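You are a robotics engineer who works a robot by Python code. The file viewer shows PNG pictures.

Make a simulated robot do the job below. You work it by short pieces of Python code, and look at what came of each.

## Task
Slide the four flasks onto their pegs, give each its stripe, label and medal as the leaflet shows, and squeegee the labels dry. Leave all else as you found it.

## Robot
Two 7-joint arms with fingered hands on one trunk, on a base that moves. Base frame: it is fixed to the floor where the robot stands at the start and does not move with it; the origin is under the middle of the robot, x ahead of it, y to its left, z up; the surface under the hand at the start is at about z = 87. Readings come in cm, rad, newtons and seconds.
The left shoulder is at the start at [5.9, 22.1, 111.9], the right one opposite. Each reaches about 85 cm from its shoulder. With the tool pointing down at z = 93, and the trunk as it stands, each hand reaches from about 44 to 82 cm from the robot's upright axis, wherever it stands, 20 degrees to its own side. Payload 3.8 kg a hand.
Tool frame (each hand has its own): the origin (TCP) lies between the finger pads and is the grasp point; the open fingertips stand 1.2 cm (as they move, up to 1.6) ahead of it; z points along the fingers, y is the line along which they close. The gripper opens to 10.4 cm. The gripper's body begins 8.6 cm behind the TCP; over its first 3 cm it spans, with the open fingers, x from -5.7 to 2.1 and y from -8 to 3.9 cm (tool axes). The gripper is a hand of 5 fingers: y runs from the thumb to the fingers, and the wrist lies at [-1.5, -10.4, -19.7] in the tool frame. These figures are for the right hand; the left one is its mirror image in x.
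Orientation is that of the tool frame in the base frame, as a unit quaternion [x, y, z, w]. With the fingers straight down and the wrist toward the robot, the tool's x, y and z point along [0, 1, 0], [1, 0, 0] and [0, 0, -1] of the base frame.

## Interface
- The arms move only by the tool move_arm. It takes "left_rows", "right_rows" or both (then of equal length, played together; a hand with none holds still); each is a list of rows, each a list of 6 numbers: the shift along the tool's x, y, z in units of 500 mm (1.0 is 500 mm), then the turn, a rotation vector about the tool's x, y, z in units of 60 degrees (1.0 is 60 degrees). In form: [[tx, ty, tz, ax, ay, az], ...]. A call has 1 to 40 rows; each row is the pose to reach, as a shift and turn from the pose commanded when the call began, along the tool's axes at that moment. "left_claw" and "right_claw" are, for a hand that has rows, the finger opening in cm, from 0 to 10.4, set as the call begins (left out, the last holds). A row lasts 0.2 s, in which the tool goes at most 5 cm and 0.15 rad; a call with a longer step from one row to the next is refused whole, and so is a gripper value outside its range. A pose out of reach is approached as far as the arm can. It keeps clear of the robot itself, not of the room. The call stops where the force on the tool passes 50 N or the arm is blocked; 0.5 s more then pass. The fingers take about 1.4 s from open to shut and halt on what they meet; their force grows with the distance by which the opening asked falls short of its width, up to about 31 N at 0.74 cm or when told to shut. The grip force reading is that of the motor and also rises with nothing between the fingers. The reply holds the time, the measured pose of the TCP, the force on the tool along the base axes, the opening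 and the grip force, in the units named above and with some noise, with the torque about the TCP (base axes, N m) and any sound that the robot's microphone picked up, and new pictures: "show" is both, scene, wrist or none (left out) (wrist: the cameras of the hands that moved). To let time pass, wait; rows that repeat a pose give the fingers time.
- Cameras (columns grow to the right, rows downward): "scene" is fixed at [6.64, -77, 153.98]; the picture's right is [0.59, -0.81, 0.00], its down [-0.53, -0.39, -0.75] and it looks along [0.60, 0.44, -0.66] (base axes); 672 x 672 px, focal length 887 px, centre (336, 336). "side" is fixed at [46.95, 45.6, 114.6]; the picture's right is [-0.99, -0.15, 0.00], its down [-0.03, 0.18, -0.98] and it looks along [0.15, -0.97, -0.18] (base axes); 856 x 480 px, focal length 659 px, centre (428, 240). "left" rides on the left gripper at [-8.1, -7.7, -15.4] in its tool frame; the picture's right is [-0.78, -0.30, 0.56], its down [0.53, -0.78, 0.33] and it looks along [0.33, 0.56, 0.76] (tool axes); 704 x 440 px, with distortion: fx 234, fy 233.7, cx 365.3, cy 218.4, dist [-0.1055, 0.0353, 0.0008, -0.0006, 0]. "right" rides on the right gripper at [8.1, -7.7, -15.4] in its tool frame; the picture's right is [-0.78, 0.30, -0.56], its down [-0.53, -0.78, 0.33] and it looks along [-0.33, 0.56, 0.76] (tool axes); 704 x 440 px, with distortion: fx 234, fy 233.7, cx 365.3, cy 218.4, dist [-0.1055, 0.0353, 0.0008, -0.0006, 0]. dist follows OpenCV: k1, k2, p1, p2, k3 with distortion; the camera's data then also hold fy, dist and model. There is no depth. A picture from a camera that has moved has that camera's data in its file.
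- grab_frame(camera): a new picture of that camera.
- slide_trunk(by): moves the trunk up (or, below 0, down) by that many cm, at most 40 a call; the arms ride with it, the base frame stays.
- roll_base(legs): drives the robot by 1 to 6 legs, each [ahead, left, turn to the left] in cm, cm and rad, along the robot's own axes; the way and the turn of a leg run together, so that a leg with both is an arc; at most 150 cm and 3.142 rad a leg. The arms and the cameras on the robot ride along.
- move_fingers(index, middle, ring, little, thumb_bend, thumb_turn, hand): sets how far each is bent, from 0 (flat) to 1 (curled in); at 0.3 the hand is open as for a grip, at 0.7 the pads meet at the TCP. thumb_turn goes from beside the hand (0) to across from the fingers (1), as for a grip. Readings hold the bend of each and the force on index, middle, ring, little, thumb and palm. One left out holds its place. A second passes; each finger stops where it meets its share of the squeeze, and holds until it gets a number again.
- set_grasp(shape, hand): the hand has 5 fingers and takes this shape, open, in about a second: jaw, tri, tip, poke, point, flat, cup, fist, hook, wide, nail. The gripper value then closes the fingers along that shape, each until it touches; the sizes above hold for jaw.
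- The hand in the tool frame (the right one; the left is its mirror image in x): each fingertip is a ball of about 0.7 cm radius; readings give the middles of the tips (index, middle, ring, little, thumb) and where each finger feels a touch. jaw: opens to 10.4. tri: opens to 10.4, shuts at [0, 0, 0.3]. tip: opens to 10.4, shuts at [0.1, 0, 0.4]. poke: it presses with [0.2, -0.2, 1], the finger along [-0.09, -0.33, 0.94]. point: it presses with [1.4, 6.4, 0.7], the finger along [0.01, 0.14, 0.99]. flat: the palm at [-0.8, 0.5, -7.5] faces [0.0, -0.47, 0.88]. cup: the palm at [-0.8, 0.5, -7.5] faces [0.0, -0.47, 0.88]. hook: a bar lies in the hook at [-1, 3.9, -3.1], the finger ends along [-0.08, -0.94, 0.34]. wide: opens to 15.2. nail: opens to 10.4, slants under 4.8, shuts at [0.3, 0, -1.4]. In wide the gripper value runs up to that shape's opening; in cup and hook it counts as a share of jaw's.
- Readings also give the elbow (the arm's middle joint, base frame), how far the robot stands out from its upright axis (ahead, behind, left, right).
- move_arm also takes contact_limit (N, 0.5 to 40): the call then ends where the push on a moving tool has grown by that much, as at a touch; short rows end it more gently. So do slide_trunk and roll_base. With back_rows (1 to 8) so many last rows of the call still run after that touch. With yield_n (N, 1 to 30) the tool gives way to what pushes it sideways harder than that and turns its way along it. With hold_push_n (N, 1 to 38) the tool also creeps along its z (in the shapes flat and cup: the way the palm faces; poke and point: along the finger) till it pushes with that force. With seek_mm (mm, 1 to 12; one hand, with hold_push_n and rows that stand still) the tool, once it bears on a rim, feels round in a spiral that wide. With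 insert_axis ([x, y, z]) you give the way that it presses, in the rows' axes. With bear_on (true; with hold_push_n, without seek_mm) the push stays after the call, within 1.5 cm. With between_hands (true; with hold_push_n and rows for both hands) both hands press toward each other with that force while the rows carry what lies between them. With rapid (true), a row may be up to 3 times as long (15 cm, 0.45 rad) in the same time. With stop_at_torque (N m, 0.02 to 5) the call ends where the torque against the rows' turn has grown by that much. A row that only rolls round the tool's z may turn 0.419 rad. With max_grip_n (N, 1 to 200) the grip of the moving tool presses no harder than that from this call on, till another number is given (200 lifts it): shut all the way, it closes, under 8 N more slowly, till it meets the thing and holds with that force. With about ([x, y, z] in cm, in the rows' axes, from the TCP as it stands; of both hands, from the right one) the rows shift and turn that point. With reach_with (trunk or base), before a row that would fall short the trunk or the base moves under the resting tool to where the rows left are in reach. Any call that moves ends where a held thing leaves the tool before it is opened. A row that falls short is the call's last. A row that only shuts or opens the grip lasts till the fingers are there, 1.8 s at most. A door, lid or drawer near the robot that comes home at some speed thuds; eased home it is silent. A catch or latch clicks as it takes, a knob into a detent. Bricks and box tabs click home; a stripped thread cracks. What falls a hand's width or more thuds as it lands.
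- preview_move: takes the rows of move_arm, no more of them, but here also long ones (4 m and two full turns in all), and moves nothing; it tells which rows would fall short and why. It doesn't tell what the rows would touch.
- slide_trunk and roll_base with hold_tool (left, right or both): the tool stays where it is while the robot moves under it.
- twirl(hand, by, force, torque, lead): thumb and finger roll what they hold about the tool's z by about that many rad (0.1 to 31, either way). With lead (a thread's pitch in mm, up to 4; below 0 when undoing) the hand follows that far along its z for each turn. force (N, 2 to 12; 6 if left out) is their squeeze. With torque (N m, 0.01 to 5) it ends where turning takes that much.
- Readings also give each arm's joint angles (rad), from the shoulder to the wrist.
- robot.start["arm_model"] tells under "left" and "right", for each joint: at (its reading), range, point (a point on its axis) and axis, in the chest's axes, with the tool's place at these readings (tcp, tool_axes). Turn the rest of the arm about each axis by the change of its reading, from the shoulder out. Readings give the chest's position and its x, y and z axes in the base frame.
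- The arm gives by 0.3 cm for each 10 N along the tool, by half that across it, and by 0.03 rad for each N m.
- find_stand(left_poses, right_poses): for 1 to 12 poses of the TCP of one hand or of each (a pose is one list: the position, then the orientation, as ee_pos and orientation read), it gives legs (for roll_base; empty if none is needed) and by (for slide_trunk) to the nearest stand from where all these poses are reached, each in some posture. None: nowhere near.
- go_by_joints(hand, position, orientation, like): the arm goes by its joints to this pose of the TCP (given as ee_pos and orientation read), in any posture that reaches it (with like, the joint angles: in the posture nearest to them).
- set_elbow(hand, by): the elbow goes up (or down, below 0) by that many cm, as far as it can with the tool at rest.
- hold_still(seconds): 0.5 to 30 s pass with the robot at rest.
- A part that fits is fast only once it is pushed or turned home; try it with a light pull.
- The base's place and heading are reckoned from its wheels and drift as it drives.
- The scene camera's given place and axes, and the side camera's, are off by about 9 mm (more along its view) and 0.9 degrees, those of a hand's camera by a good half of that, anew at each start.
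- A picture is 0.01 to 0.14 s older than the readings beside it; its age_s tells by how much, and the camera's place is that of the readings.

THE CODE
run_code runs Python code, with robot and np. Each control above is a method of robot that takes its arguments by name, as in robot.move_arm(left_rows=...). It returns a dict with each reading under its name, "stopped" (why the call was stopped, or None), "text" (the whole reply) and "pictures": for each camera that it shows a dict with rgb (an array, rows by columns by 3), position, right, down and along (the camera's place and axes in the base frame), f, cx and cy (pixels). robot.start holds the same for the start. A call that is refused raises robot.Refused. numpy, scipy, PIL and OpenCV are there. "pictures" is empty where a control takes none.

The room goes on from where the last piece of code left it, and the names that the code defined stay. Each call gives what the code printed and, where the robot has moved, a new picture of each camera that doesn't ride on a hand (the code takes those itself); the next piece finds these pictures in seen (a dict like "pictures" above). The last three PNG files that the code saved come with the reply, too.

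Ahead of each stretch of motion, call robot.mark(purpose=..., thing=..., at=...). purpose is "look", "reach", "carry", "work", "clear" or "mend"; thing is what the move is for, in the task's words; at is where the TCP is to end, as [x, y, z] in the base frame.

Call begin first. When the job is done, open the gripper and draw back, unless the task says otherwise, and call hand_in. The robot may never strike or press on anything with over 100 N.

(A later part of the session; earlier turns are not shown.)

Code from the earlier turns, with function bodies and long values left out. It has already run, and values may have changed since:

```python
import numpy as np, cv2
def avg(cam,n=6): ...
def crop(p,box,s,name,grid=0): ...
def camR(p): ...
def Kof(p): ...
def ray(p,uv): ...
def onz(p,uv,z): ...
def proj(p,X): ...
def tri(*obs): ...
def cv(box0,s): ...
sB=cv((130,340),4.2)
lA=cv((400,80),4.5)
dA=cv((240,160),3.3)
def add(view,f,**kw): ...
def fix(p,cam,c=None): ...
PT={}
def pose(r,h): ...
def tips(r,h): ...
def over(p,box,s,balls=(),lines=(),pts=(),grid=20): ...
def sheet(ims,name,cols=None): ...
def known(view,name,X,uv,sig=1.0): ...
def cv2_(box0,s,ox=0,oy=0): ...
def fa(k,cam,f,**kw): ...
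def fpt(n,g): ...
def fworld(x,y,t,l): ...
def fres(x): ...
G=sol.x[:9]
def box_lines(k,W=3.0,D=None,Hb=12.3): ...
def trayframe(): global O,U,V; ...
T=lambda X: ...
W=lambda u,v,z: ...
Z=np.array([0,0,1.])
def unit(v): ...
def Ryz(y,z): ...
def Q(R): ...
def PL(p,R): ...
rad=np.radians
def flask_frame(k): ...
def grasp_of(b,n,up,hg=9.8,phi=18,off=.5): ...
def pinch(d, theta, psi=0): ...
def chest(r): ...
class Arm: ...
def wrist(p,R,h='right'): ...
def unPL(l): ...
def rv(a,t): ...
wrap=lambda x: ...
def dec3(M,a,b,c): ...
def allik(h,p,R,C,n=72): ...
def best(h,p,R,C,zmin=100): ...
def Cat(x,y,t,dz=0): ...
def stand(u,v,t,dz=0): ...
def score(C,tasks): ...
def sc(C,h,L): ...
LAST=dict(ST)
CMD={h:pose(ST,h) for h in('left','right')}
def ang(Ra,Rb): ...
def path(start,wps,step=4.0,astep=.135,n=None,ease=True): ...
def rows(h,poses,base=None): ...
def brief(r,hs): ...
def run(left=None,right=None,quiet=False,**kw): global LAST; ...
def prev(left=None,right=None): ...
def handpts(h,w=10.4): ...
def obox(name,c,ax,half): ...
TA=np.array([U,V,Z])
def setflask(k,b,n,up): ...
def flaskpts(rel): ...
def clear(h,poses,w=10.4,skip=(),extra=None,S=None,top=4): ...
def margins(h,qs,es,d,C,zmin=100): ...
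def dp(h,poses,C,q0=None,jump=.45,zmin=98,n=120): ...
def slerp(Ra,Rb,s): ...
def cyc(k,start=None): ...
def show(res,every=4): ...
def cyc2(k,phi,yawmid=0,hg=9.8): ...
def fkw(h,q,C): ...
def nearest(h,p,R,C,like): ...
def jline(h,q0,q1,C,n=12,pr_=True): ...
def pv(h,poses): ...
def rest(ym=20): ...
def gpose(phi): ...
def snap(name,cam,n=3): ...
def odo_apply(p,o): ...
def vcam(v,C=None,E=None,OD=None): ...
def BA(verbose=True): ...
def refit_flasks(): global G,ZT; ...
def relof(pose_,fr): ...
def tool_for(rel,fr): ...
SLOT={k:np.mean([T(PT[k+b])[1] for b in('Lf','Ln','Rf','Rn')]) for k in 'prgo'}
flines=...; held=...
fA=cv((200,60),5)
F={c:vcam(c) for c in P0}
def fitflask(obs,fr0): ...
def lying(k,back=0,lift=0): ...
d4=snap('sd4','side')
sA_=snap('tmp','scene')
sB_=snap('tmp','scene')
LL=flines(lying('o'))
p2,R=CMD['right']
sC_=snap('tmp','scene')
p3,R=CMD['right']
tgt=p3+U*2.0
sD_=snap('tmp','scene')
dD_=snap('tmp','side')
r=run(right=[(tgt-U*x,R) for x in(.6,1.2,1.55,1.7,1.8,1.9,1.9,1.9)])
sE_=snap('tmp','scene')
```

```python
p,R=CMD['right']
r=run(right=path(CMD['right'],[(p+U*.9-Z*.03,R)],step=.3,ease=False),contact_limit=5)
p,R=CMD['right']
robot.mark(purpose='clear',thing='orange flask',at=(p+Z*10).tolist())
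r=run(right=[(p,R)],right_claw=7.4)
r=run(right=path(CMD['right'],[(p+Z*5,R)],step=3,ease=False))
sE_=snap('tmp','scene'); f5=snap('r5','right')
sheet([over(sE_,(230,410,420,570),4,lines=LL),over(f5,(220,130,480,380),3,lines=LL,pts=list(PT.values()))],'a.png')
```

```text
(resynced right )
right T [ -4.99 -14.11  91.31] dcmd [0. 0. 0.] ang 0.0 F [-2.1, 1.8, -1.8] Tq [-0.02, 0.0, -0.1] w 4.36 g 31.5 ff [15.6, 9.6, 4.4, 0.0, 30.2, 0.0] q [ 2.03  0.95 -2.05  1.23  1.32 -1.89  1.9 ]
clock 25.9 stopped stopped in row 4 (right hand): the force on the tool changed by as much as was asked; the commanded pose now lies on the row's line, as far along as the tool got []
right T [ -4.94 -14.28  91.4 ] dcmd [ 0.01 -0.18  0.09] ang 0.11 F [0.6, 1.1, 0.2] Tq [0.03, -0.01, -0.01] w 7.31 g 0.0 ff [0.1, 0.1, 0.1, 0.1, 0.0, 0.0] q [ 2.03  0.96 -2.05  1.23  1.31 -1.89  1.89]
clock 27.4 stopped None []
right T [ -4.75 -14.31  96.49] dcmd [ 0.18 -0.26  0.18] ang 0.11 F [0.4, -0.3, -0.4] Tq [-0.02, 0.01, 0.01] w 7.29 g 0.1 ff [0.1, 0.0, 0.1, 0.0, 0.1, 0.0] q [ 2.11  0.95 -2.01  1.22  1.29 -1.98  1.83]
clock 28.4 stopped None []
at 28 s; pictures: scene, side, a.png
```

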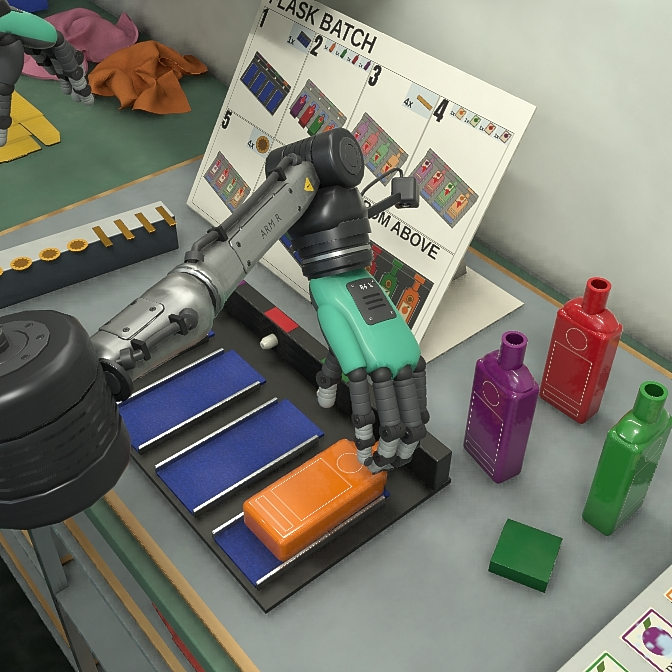

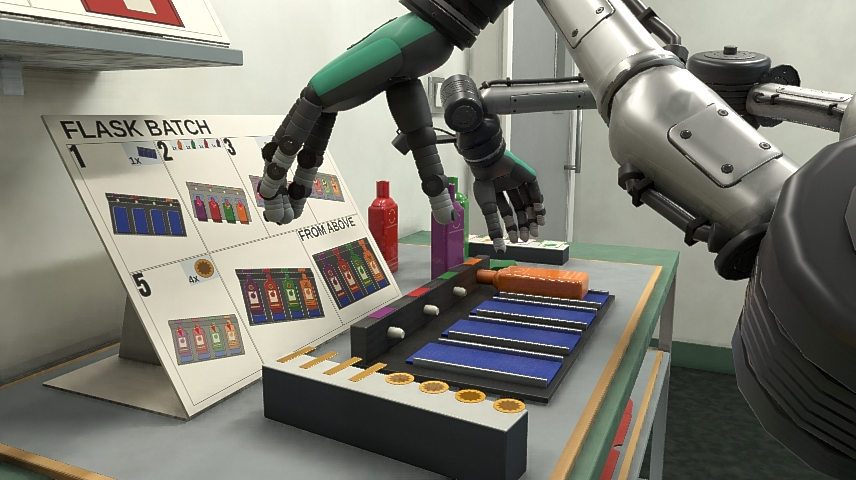

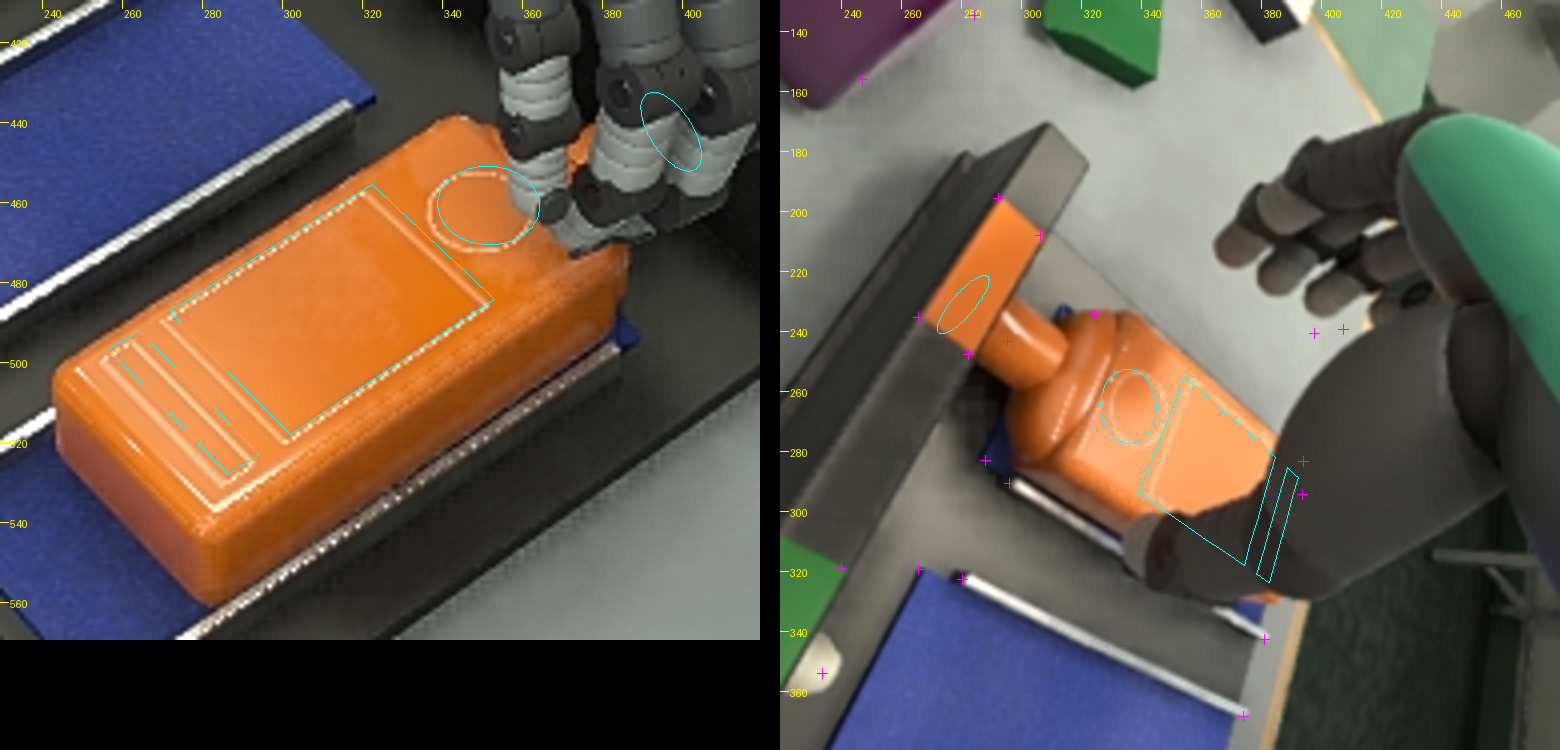

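```python
def lying(k,back=0,lift=0): return W(-16.0-back,SLOT[k],90.73+lift),Z,U
setflask('o',*lying('o'))
def basepose(r): return np.array(r['robot x, y, heading'],float)
b0=basepose(LAST); tb=W(-55,-16,0); b1=np.array([tb[0],tb[1],np.arctan2(U[1],U[0])+rad(20)]); print(b0,b1)
def ride(P_,ba,bb):
    Rz=rv(Z,bb[2]-ba[2])[0]; return Rz@(P_[0]-np.r_[ba[:2],0])+np.r_[bb[:2],0],Rz@P_[1]
GP={'p':dict(hg=9.7,phi=15,off=.3),'r':dict(hg=9.2,phi=10,off=.3),'g':dict(hg=9.3,phi=11,off=.3)}
def grasp_h(h,fr,**kw):
    p,R=grasp_of(*fr,**kw); return (p,R) if h=='right' else (p,R@np.diag([-1,-1,1.]))
def sc(C,h,L): return np.array([best(h,p,R,C)[0] for p,R in L])
gpu=grasp_h('left',flask_frame('p'),**GP['p']); ggr=grasp_h('right',flask_frame('g'),**GP['g'])
CB=Cat(*b1)
L=cyc('p'); L+=cyc('r',L[-1]); L=[(p,R@np.diag([-1,-1,1.])) for p,R in L]; show(dp('left',L,CB),6)
wl=(W(-3,-18,106),grasp_h('left',flask_frame('p'),hg=9.7,phi=25)[1]); wr=(W(8,-45,111),grasp_h('right',flask_frame('g'),hg=9.7,phi=35)[1])
wl0,wr0=ride(wl,b1,b0),ride(wr,b1,b0); print(T(wl0[0]),T(wr0[0]))
pr=path(CMD['right'],[(CMD['right'][0]+Z*9-U*2,slerp(CMD['right'][1],wr0[1],.3)),wr0]); pl=path(CMD['left'],[wl0]); n=max(len(pr),len(pl))
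pr=path(CMD['right'],[(CMD['right'][0]+Z*9-U*2,slerp(CMD['right'][1],wr0[1],.3)),wr0],n=n); pl=path(CMD['left'],[wl0],n=n)
clear('right',pr); clear('left',pl); prev(left=pl,right=pr)
clear('right',[ride(wr0,b0,b0+s*(b1-b0)) for s in np.linspace(0,1,20)]); clear('left',[ride(wl0,b0,b0+s*(b1-b0)) for s in np.linspace(0,1,20)])
```

```text
[-0.07 -0.38  0.  ] [  1.99 -38.17   0.08]
no ik at 42 57.37110695753748
[-15.21  13.78 106.  ] [ -6.41 -14.02 111.  ]
clear right 16 rows [(4.83, 'fo', 0, (0.6, 5.9, 0.3)), (5.36, 'wall', 0, (0.6, 5.9, 0.3)), (6.3, 'no', 0, (0.6, 5.9, 0.3)), (6.69, 'tray', 0, (0.6, 5.9, 0.3))]
clear left 16 rows [(12.16, 'disp', 11, (4.3, 5.9, -1.9)), (12.56, 'tray', 15, (4.3, 5.9, -1.9)), (14.21, 'table', 15, (4.3, 5.9, -1.9)), (17.0, 'wall', 11, (1.1, 5.9, 0.4))]
preview: every row is in reach
left fingertips at the last pose, as now bent (base frame): [[51.4, -15.1, 106.4], [50.9, -14.7, 104.9], [50.1, -14.1, 103.5], [47.9, -13.2, 102.9], [45.3, -25.1, 105.9]]
right fingertips at the last pose, as now bent (base frame): [[53.9, -49.7, 111.4], [53.6, -50.7, 110.0], [53.3, -51.9, 108.9], [52.7, -53.7, 108.4], [45.2, -47.6, 110.9]]
clear right 20 rows [(4.9, 'ng', 11, (-2.8, 5.9, 0.0)), (5.51, 'np', 4, (-2.8, 5.9, 0.0)), (7.71, 'fg', 11, (-2.8, 5.9, 0.0)), (7.99, 'fp', 5, (-2.8, 5.9, 0.0))]
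clear left 20 rows [(9.7, 'np', 19, (-0.6, 5.9, 0.3)), (9.76, 'fp', 19, (1.1, 5.9, 0.4)), (9.86, 'fo', 19, (4.3, 5.9, -1.9)), (10.23, 'wall', 19, (2.8, 5.9, 0.0))]
at 28 s; pictures: scene, side
```

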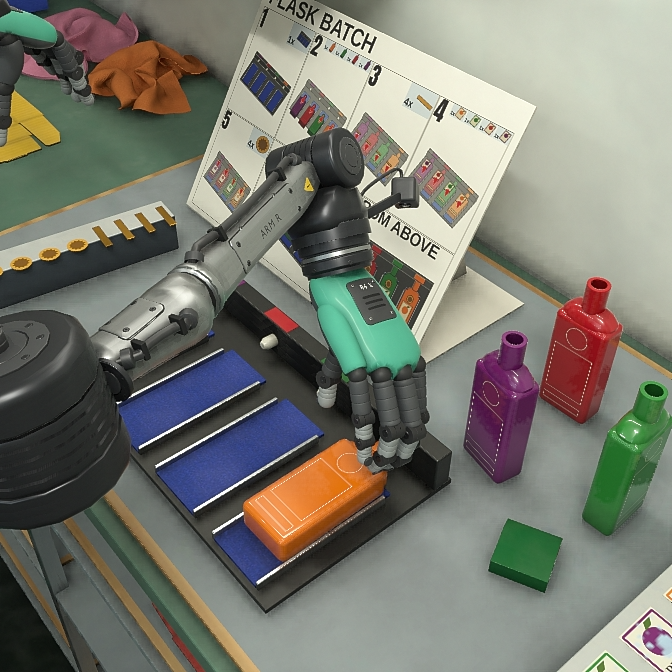

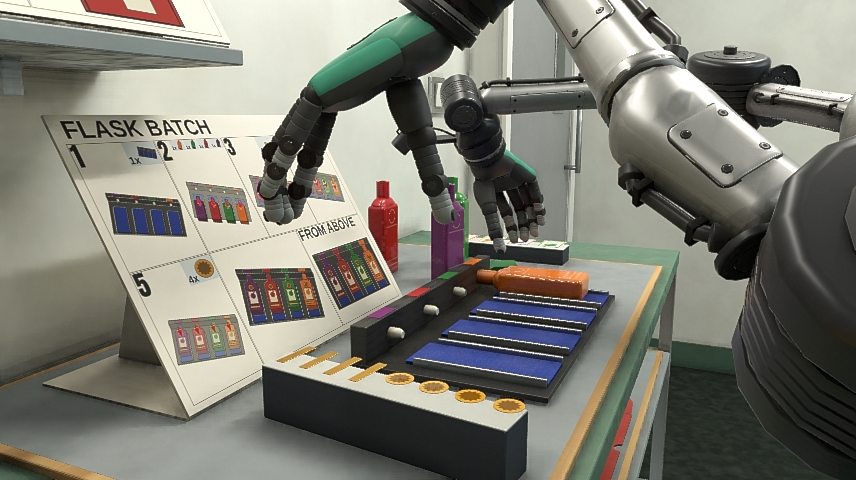

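```python
flip=lambda L:[(p,R@np.diag([-1,-1,1.])) for p,R in L]
for st in [(-55,-16,20),(-55,-22,10),(-55,-25,0),(-55,-20,0),(-55,-28,15)]:
    C=stand(*st); print(st,'pick',sc(C,'left',flip([grasp_of(*flask_frame(k),**GP[k]) for k in 'pr'])),'place',sc(C,'left',flip([grasp_of(*lying(k),**GP[k]) for k in 'pr'])))
    for k in 'pr':
        res=dp('left',flip(cyc(k)),C,zmin=96)
        if res: print('   ',k,round(res[0],1),round(min(o[2] for o in res[1]),2),res[1][0][0],res[1][-4][0])
def seq(k,start,ym=0,back=5):
    g=grasp_of(*flask_frame(k),**GP[k]); pl=grasp_of(*lying(k,back=3),**GP[k]); hm=grasp_of(*lying(k),**GP[k])
    pre=(g[0]-g[1][:,2]*back+Z*3,g[1]); up=(g[0]+Z*7,g[1]); ab=(pl[0]+Z*5,pl[1]); mid=((up[0]+ab[0])/2+Z*4-U*3,rv(Z,rad(ym))[0]@slerp(g[1],pl[1],.5))
    return [((start[0]+pre[0])/2+Z*5-U*4,slerp(start[1],g[1],.5)),pre,g,up,mid,ab,pl,hm,(hm[0]+Z*5,hm[1])]
for ym in (0,20,-20):
    L=seq('p',CMD['right'],ym); L+=seq('r',L[-1],ym); print(ym,pv('right',L)[:260])
```

```text
(-55, -16, 20) pick [ 0.01 -0.72] place [0.28 0.31]
    p 9.7 0.02 [ 1.23 -0.29 -1.46  1.4  -0.35 -1.79  2.87] [ 2.15  0.08 -2.25  1.2   1.77 -1.72  2.03]
no ik at 0 65.44343309275895
(-55, -22, 10) pick [ 0.29 -0.07] place [0.26 0.28]
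    p 4.3 0.22 [ 2.14 -0.1  -2.16  1.75 -2.4   1.71  0.55] [ 2.21  0.5  -2.29  1.44 -1.51  1.73 -1.09]
no ik at 2 62.460841812662366
(-55, -25, 0) pick [0.3 0.3] place [0.25 0.22]
    p 6.4 0.13 [ 2.22  0.14 -2.28  1.97 -2.38  1.76  0.66] [ 2.31  0.86 -2.36  1.63 -1.64  1.79 -1.07]
    r 5.4 0.18 [ 1.94 -0.06 -2.22  1.26 -2.44  1.72  0.47] [ 2.32  0.7  -2.32  1.75 -1.51  1.76 -0.8 ]
(-55, -20, 0) pick [0.31 0.14] place [0.22 0.25]
    p 5.9 0.15 [ 2.24 -0.04 -2.27  1.84 -2.25  1.73  0.68] [ 2.3   0.75 -2.35  1.65 -1.54  1.79 -0.97]
    r 6.2 0.16 [ 1.8  -0.16 -2.06  1.06 -2.59  1.77  0.34] [ 2.31  0.57 -2.3   1.72 -1.41  1.75 -0.71]
(-55, -28, 15) pick [ 0.31 -0.01] place [0.3  0.33]
    p 3.5 0.25 [ 2.15 -0.02 -2.18  1.82 -2.5   1.63  0.54] [ 2.16  0.45 -2.27  1.29 -1.56  1.68 -1.25]
no ik at 2 61.38079260645188
0 right hand would fall short: row 2 (row 2: joint 7 at its end (1 is at the shoulder); short by 1.2 cm and 0.122 rad; another posture of the arm reaches the last pose; with reach_with the robot looks for a place from which the rows are in reach)
20 right hand would fall short: row 2 (row 2: joint 7 at its end (1 is at the shoulder); short by 1.2 cm and 0.122 rad; another posture of the arm reaches the last pose; with reach_with the robot looks for a place from which the rows are in reach)
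-20 right hand would fall short: row 2 (row 2: joint 7 at its end (1 is at the shoulder); short by 1.2 cm and 0.122 rad; another posture of the arm reaches the last pose; with reach_with the robot looks for a place from which the rows are in reach)
at 28 s; pictures: scene, side
```

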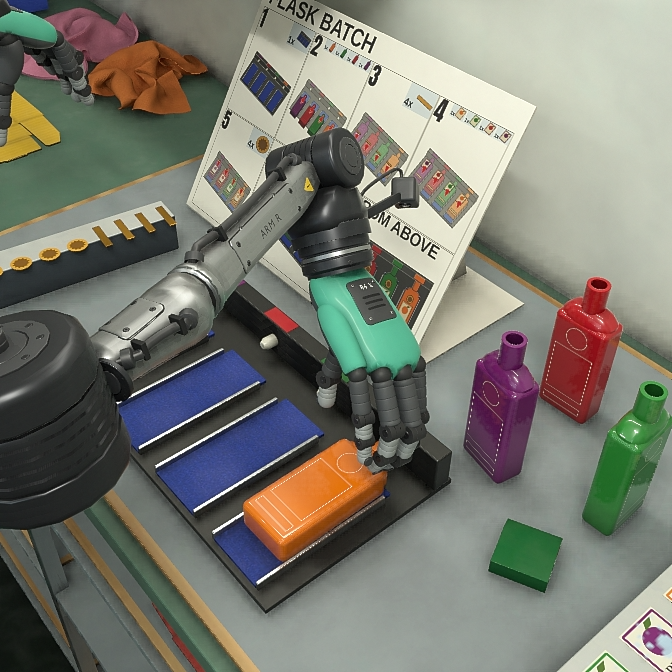

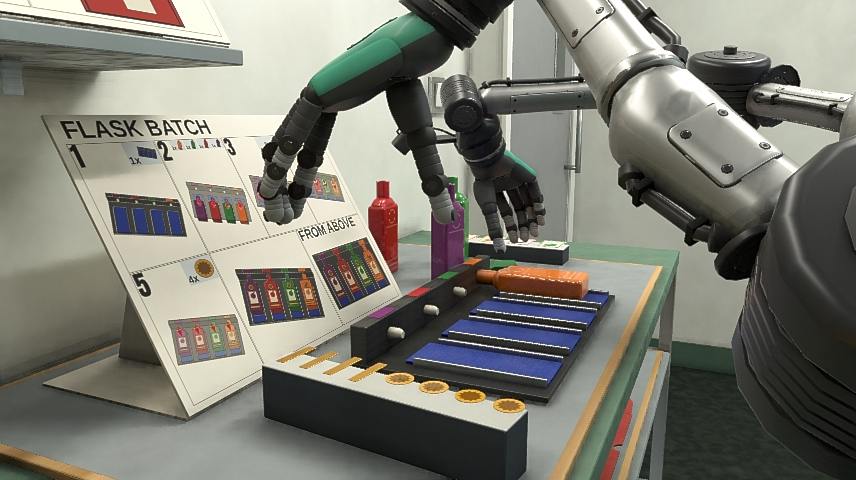

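```python
GP={'p':dict(hg=9.4,phi=11,off=.2),'r':dict(hg=9.0,phi=9,off=.2),'g':dict(hg=9.2,phi=10,off=.2)}
k='p'; g=grasp_of(*flask_frame(k),**GP[k]); s0=CMD['right']
a=(g[0]+Z*8-g[1][:,2]*3.5,grasp_of(*flask_frame(k),phi=30)[1]); b=(g[0]+Z*3-g[1][:,2]*.5,g[1]); v=((s0[0]+a[0])/2+Z*3-U*3,slerp(s0[1],a[1],.5))
pr=path(s0,[v,a,b,g]); pl=path(CMD['left'],[(np.array([54,6,122.]),CMD['left'][1])],n=len(pr))
clear('right',path(s0,[v,a,b,g],step=1,astep=.04),9); t=prev(left=pl,right=pr)['text']
def carry(k,g,rel,ym=0,lift=7):
    pl=tool_for(rel,lying(k,back=2.6,lift=1.5)); up=(g[0]+Z*lift,g[1]); ab=(pl[0]+Z*4-U*.5,pl[1]); mid=((up[0]+ab[0])/2+Z*4-U*3,rv(Z,rad(ym))[0]@slerp(g[1],pl[1],.5))
    return [up,mid,ab,pl]
rel=relof(g,flask_frame(k)); cw=carry(k,g,rel); clear('right',path(g,cw,step=1,astep=.04)[2:],5.4,skip=('fp','np'),extra=flaskpts(rel))
print(pv('right',[v,a,b,g]+cw+[tool_for(rel,lying(k))]))
```

```text
clear right 48 rows [(0.95, 'fp', 47, (0.0, -4.8, -1.8)), (1.49, 'fo', 47, (-3.5, 0.0, -10.5)), (2.18, 'no', 47, (-3.5, -2.5, -12.0)), (2.44, 'wall', 47, (-4.3, 2.6, -9.0))]
preview: every row is in reach
left fingertips at the last pose, as now bent (base frame): [[59.7, 5.4, 121.7], [59.8, 7.1, 121.6], [59.9, 8.8, 122.0], [59.6, 10.3, 123.9], [48.0, 6.0, 121.8]]
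right fingertips at the last pose, as now bent (base frame): [[59.6, -62.5, 98.0], [59.3, -62.3, 96.3], [58.6, -62.1, 94.8], [57.2, -61.4, 93.6], [63.1, -54.3, 97.4]]
clear right 53 rows [(0.94, 'tray', 52, (-8.5, -2.3, 3.0)), (1.87, 'wall', 12, (-8.5, -2.3, 3.0)), (2.46, 'table', 0, (-8.5, -2.3, 3.0)), (3.07, 'fo', 17, (-8.5, 2.3, 3.0))]
every row is in reach
at 28 s; pictures: scene, side
```

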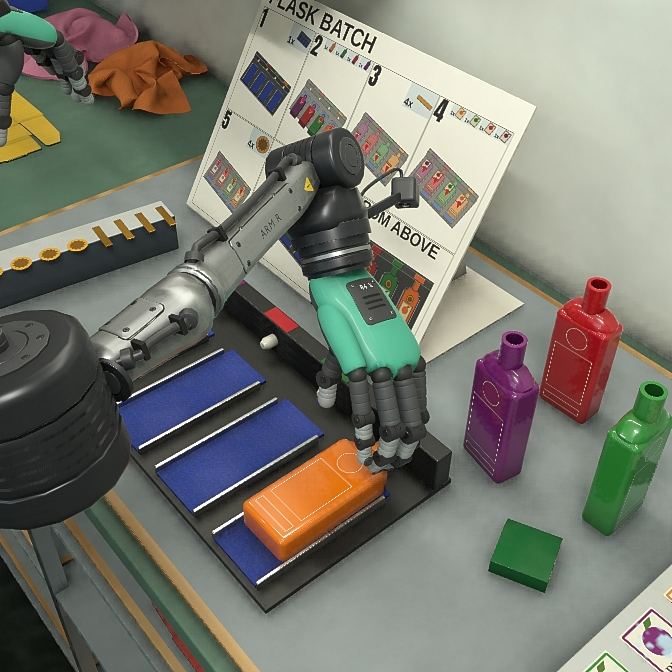

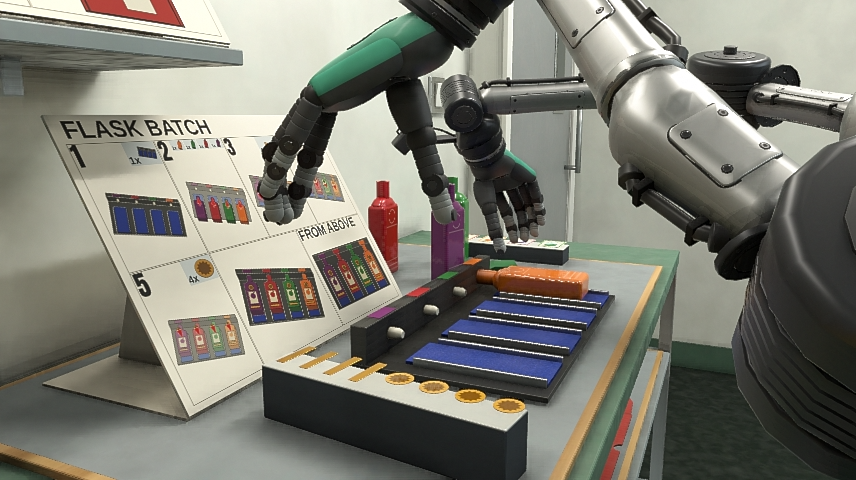

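```python
GP['p']=dict(hg=9.5,phi=12,off=.2); g=grasp_of(*flask_frame(k),**GP[k]); b=(g[0]+Z*2.5-g[1][:,2]*.5,g[1])
pr=path(s0,[v,a,b]); pl=path(CMD['left'],[(np.array([54,6,122.]),CMD['left'][1])],n=len(pr))
robot.mark(purpose='reach',thing='purple flask',at=g[0].tolist())
r=run(left=pl,right=pr,right_claw=9.2)
if r['stopped'] is None and np.linalg.norm(pose(r,'right')[0]-b[0])<.6:
    r=run(right=path(CMD['right'],[g],step=1.3,ease=False),contact_limit=6)
    if r['stopped'] is None:
        r=run(right=[g],right_claw=0); print(r['right_fingertips'])
f2=snap('r6','right'); s2=snap('sc6','scene'); LL=flines(flask_frame(k))
sheet([over(f2,(260,150,520,400),3,lines=LL),over(s2,(400,300,600,520),3.3,lines=LL)],'a.png')
```

```text
left T [-16.36  40.28 122.08] dcmd [0.02 0.03 0.08] ang 0.0 F [0.8, -0.8, 0.6] Tq [0.0, 0.01, -0.01] w 10.37 g 0.0 ff [0.0, 0.0, 0.0, 0.0, 0.0, 0.0] q [ 2.13  0.43 -1.17  1.46  1.29 -1.83  0.95]
right T [  6.82 -19.89 100.07] dcmd [ 0.22 -0.18  0.02] ang 0.4 F [0.4, 0.5, -0.2] Tq [0.0, 0.01, 0.01] w 9.07 g 0.1 ff [0.1, 0.1, 0.0, 0.1, 0.0, 0.1] q [ 0.87  1.22 -0.77  1.68 -0.1  -1.44  3.  ]
clock 32.8 stopped None []
right T [  7.11 -20.09  97.41] dcmd [ 0.01 -0.25 -0.04] ang 0.4 F [-0.8, -0.1, 0.4] Tq [0.0, -0.03, 0.0] w 9.07 g 0.0 ff [0.1, 0.1, 0.1, 0.0, 0.0, 0.0] q [ 0.78  1.16 -0.7   1.63 -0.18 -1.4   3.02]
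clock 34.5 stopped None []
right T [  7.13 -20.06  97.46] dcmd [ 0.03 -0.23  0.01] ang 0.63 F [0.2, -1.4, 0.5] Tq [-0.08, 0.02, 0.03] w 4.65 g 31.3 ff [16.2, 8.9, 4.4, 0.0, 28.8, 0.0] q [ 0.78  1.16 -0.7   1.63 -0.18 -1.41  3.01]
clock 37.1 stopped None []
[[0.49, 3.33, 0.41], [-1.09, 3.33, 0.4], [-2.8, 3.34, -0.02], [-4.16, 3.91, -1.22], [-0.06, -3.28, 0.34]]
at 37 s; pictures: scene, side, a.png
```

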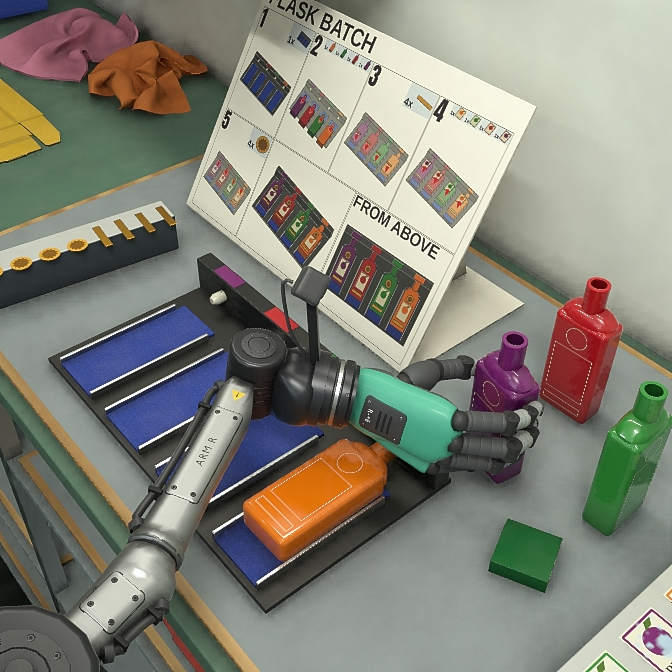

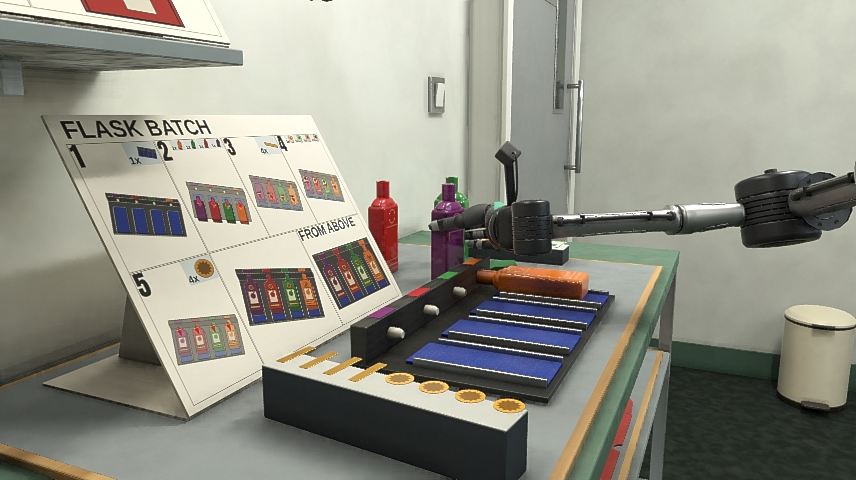

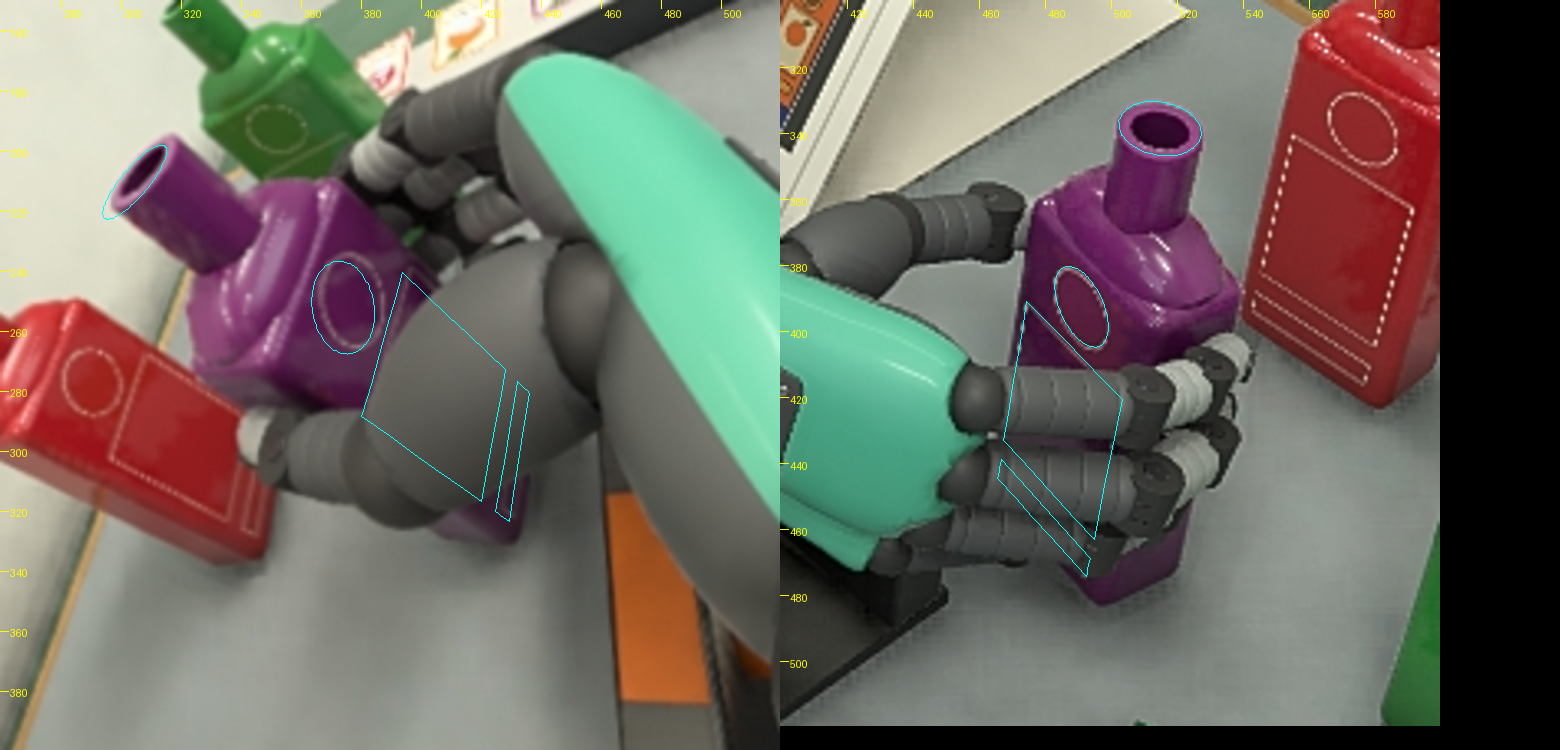

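```python
rel=relof(pose(LAST,'right'),flask_frame(k)); g=CMD['right']; cw=carry(k,g,rel,lift=8.5)
pr=path(g,cw,step=3.6,astep=.11); clear('right',path(g,cw,step=1,astep=.04)[2:],5.4,skip=('fp','np'),extra=flaskpts(rel)); t=pv('right',pr+[tool_for(rel,lying(k))]); print(t)
if 'every row' in t:
    robot.mark(purpose='carry',thing='purple flask',at=tool_for(rel,lying(k,back=2.4))[0].tolist())
    r=run(right=pr); print(r['right_fingertips'])
    f3=snap('r7','right'); s3=snap('sc7','scene'); d3=snap('sd7','side'); LL=flines(held(r,'right',rel))
    sheet([over(f3,(260,150,520,400),3,lines=LL,pts=list(PT.values())),over(s3,(40,240,250,410),4.4,lines=LL)],'a.png'); over(d3,(370,280,570,390),7,lines=LL).save('b.png')
```

```text
clear right 55 rows [(0.94, 'tray', 54, (-5.1, -2.5, 2.3)), (2.43, 'table', 0, (-9.0, 2.0, 0.8)), (2.93, 'wall', 54, (5.1, -0.2, -1.0)), (4.19, 'fo', 18, (-8.6, 2.1, 3.0))]
every row is in reach
right T [-9.16 13.93 92.29] dcmd [-0.09 -0.07 -0.02] ang 0.38 F [0.5, 0.6, -1.9] Tq [-0.03, -0.06, -0.01] w 4.54 g 30.9 ff [15.2, 8.8, 4.9, 0.0, 28.9, 0.0] q [ 2.09  0.37 -2.14  1.23  1.81 -1.93  2.44]
clock 41.8 stopped None []
[[0.49, 3.26, 0.34], [-1.09, 3.33, 0.4], [-2.65, 3.45, -0.06], [-4.16, 3.91, -1.22], [-0.18, -3.31, 0.25]]
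at 42 s; pictures: scene, side, a.png, b.png
```

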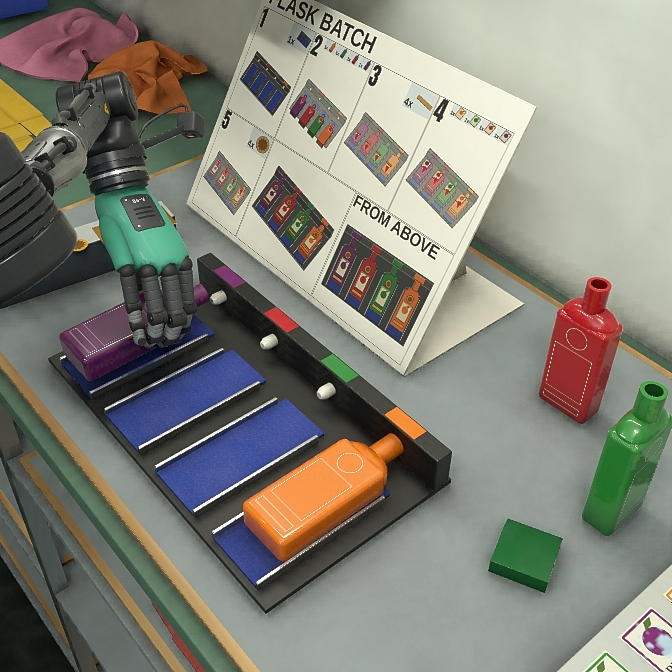

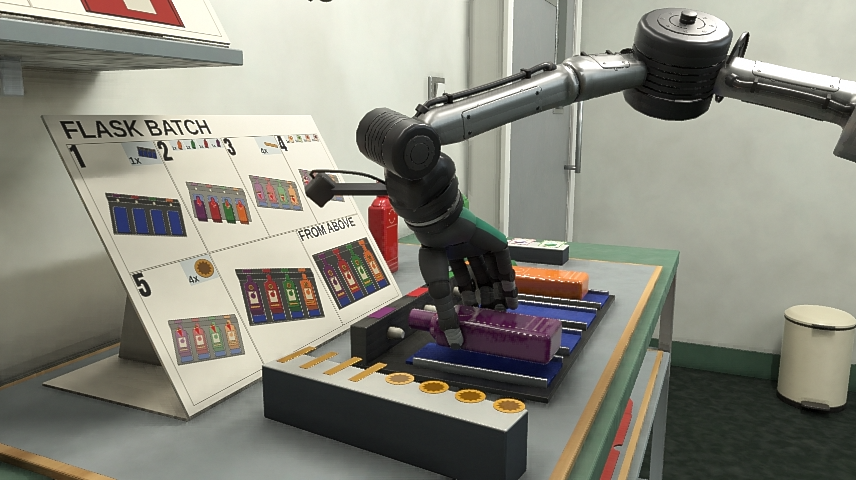

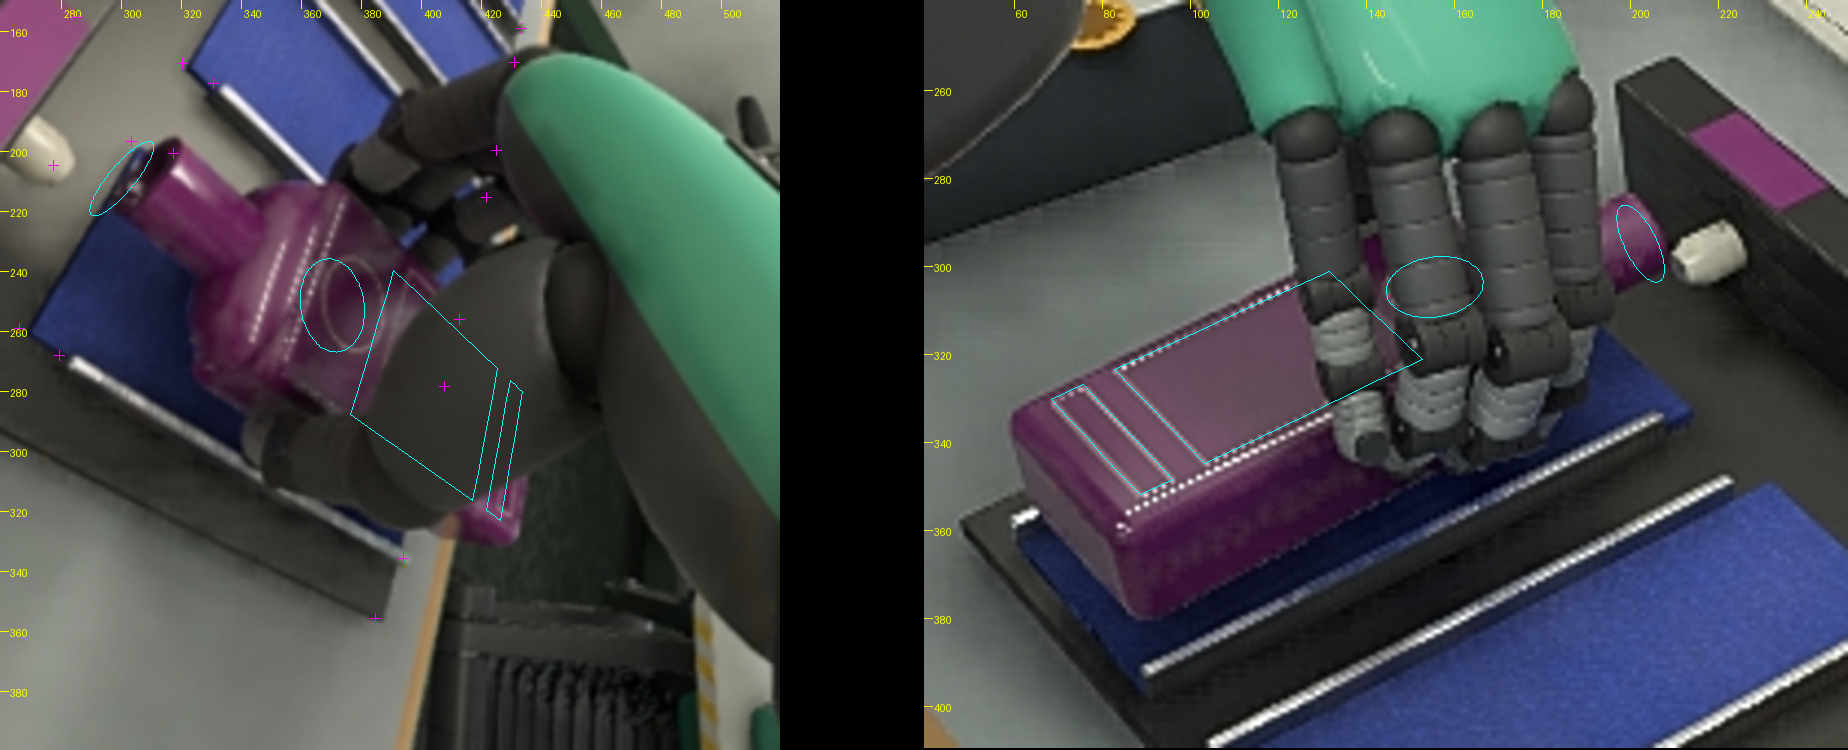

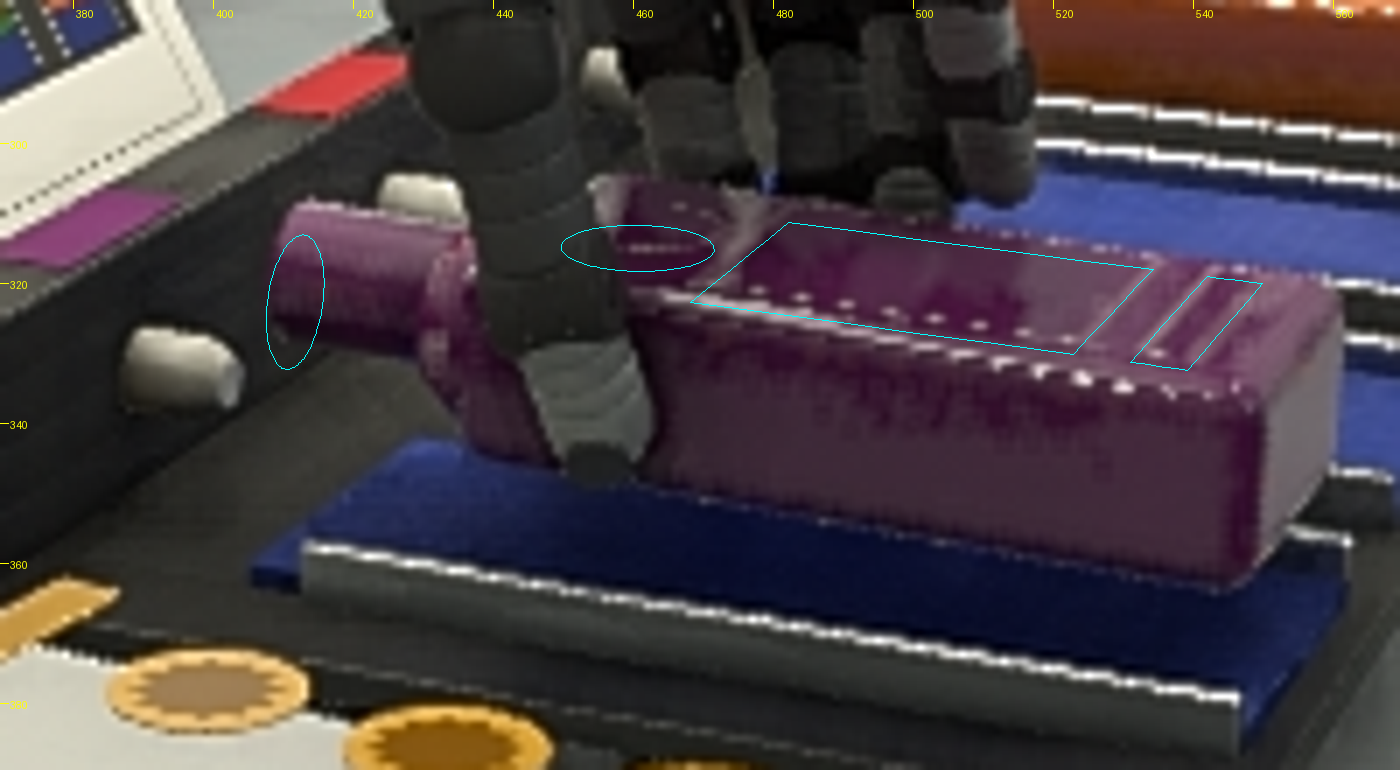

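```python
fC=cv2_((40,240),4.4,924); fD=cv((370,280),7)
obs=[(vcam('sc7'),n,fC(*v)) for n,v in dict(sBL=(1050,402),sTL=(1083,386),sTR=(1172,481),sBR=(1142,495),BL=(1116,371),BR=(1205,463),mouth=(1640,234)).items()]+[(vcam('sd7'),'mouth',fD(304,270)),(vcam('sd7'),'sBL',fD(1190,360)),(vcam('sd7'),'BL',fD(1078,343))]
fr=fitflask(obs,held(LAST,'right',rel)); print(T(fr[0]),fr[1]@TA.T,fr[2]@TA.T,T(fr[0]+fr[2]*G[1])); print(T(held(LAST,'right',rel)[0]))
rel=relof(pose(LAST,'right'),fr)
def setdown(k,rel):
    global r
    err=pose(LAST,'right')[0]-CMD['right'][0]
    a=tool_for(rel,lying(k,back=2.5,lift=.6)); b=tool_for(rel,lying(k,back=2.3,lift=-.2))
    r=run(right=path(CMD['right'],[a],step=1.,astep=.05,ease=False))
    r=run(right=path(CMD['right'],[b],step=.27,ease=False),contact_limit=2.5)
    fr=held(LAST,'right',rel); print('bottom',T(fr[0]),'mouth',T(fr[0]+fr[2]*G[1]))
def slide(k,rel):
    global r
    fr=held(LAST,'right',rel); p,R=CMD['right']; m=T(fr[0]+fr[2]*G[1])
    a=(p+U*.6+V*(SLOT[k]-m[1])*.7+Z*.05,R); b=(a[0]+U*(-m[0]-.6+.5),R)
    robot.mark(purpose='work',thing=NAME[k]+' flask onto its peg',at=b[0].tolist())
    r=run(right=path(CMD['right'],[a,b],step=.45,ease=False),contact_limit=8)
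    fr=held(LAST,'right',rel); print('bottom',T(fr[0]),'mouth',T(fr[0]+fr[2]*G[1]))
NAME=dict(p='purple',r='red',g='green',o='orange')
setdown(k,rel)
d3=snap('tmp','side'); f3=snap('r8','right'); LL=flines(held(r,'right',rel))
sheet([over(f3,(220,130,480,380),3,lines=LL,pts=list(PT.values())),over(d3,(370,290,500,390),7,lines=LL)],'a.png')
```

```text
fit res [ 0.3 -0.2  0.2 -0.1  0.2 -0.3 -0.4  0.2 -0.2 -0.2 -0.   0.1  0.5 -0.1 -0.3  0.1  0.7  0.2  0.3  0.1]
[-18.68  13.92  92.26] [-0.03  0.01  1.  ] [1.   0.   0.03] [-2.91 13.97 92.68]
[-18.67  14.07  92.19]
right T [-8.92 14.   91.23] dcmd [ 0.01 -0.2   0.12] ang 0.3 F [-0.4, -0.6, -0.5] Tq [-0.07, -0.02, 0.0] w 4.54 g 30.9 ff [15.2, 8.9, 4.7, 0.0, 29.1, 0.0] q [ 2.06  0.36 -2.14  1.19  1.81 -1.92  2.42]
clock 42.5 stopped None []
(resynced right )
right T [-9.07 13.97 91.14] dcmd [0. 0. 0.] ang 0.0 F [0.4, -0.1, -0.8] Tq [-0.03, -0.01, 0.02] w 4.54 g 31.0 ff [15.5, 8.9, 5.0, 0.0, 29.3, 0.0] q [ 2.06  0.36 -2.13  1.19  1.8  -1.92  2.42]
clock 43.5 stopped stopped in row 2 (right hand): the force on the tool changed by as much as was asked; the commanded pose now lies on the row's line, as far along as the tool got []
bottom [-18.59  13.97  91.35] mouth [-2.82 14.01 91.37]
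at 44 s; pictures: scene, side, a.png
```

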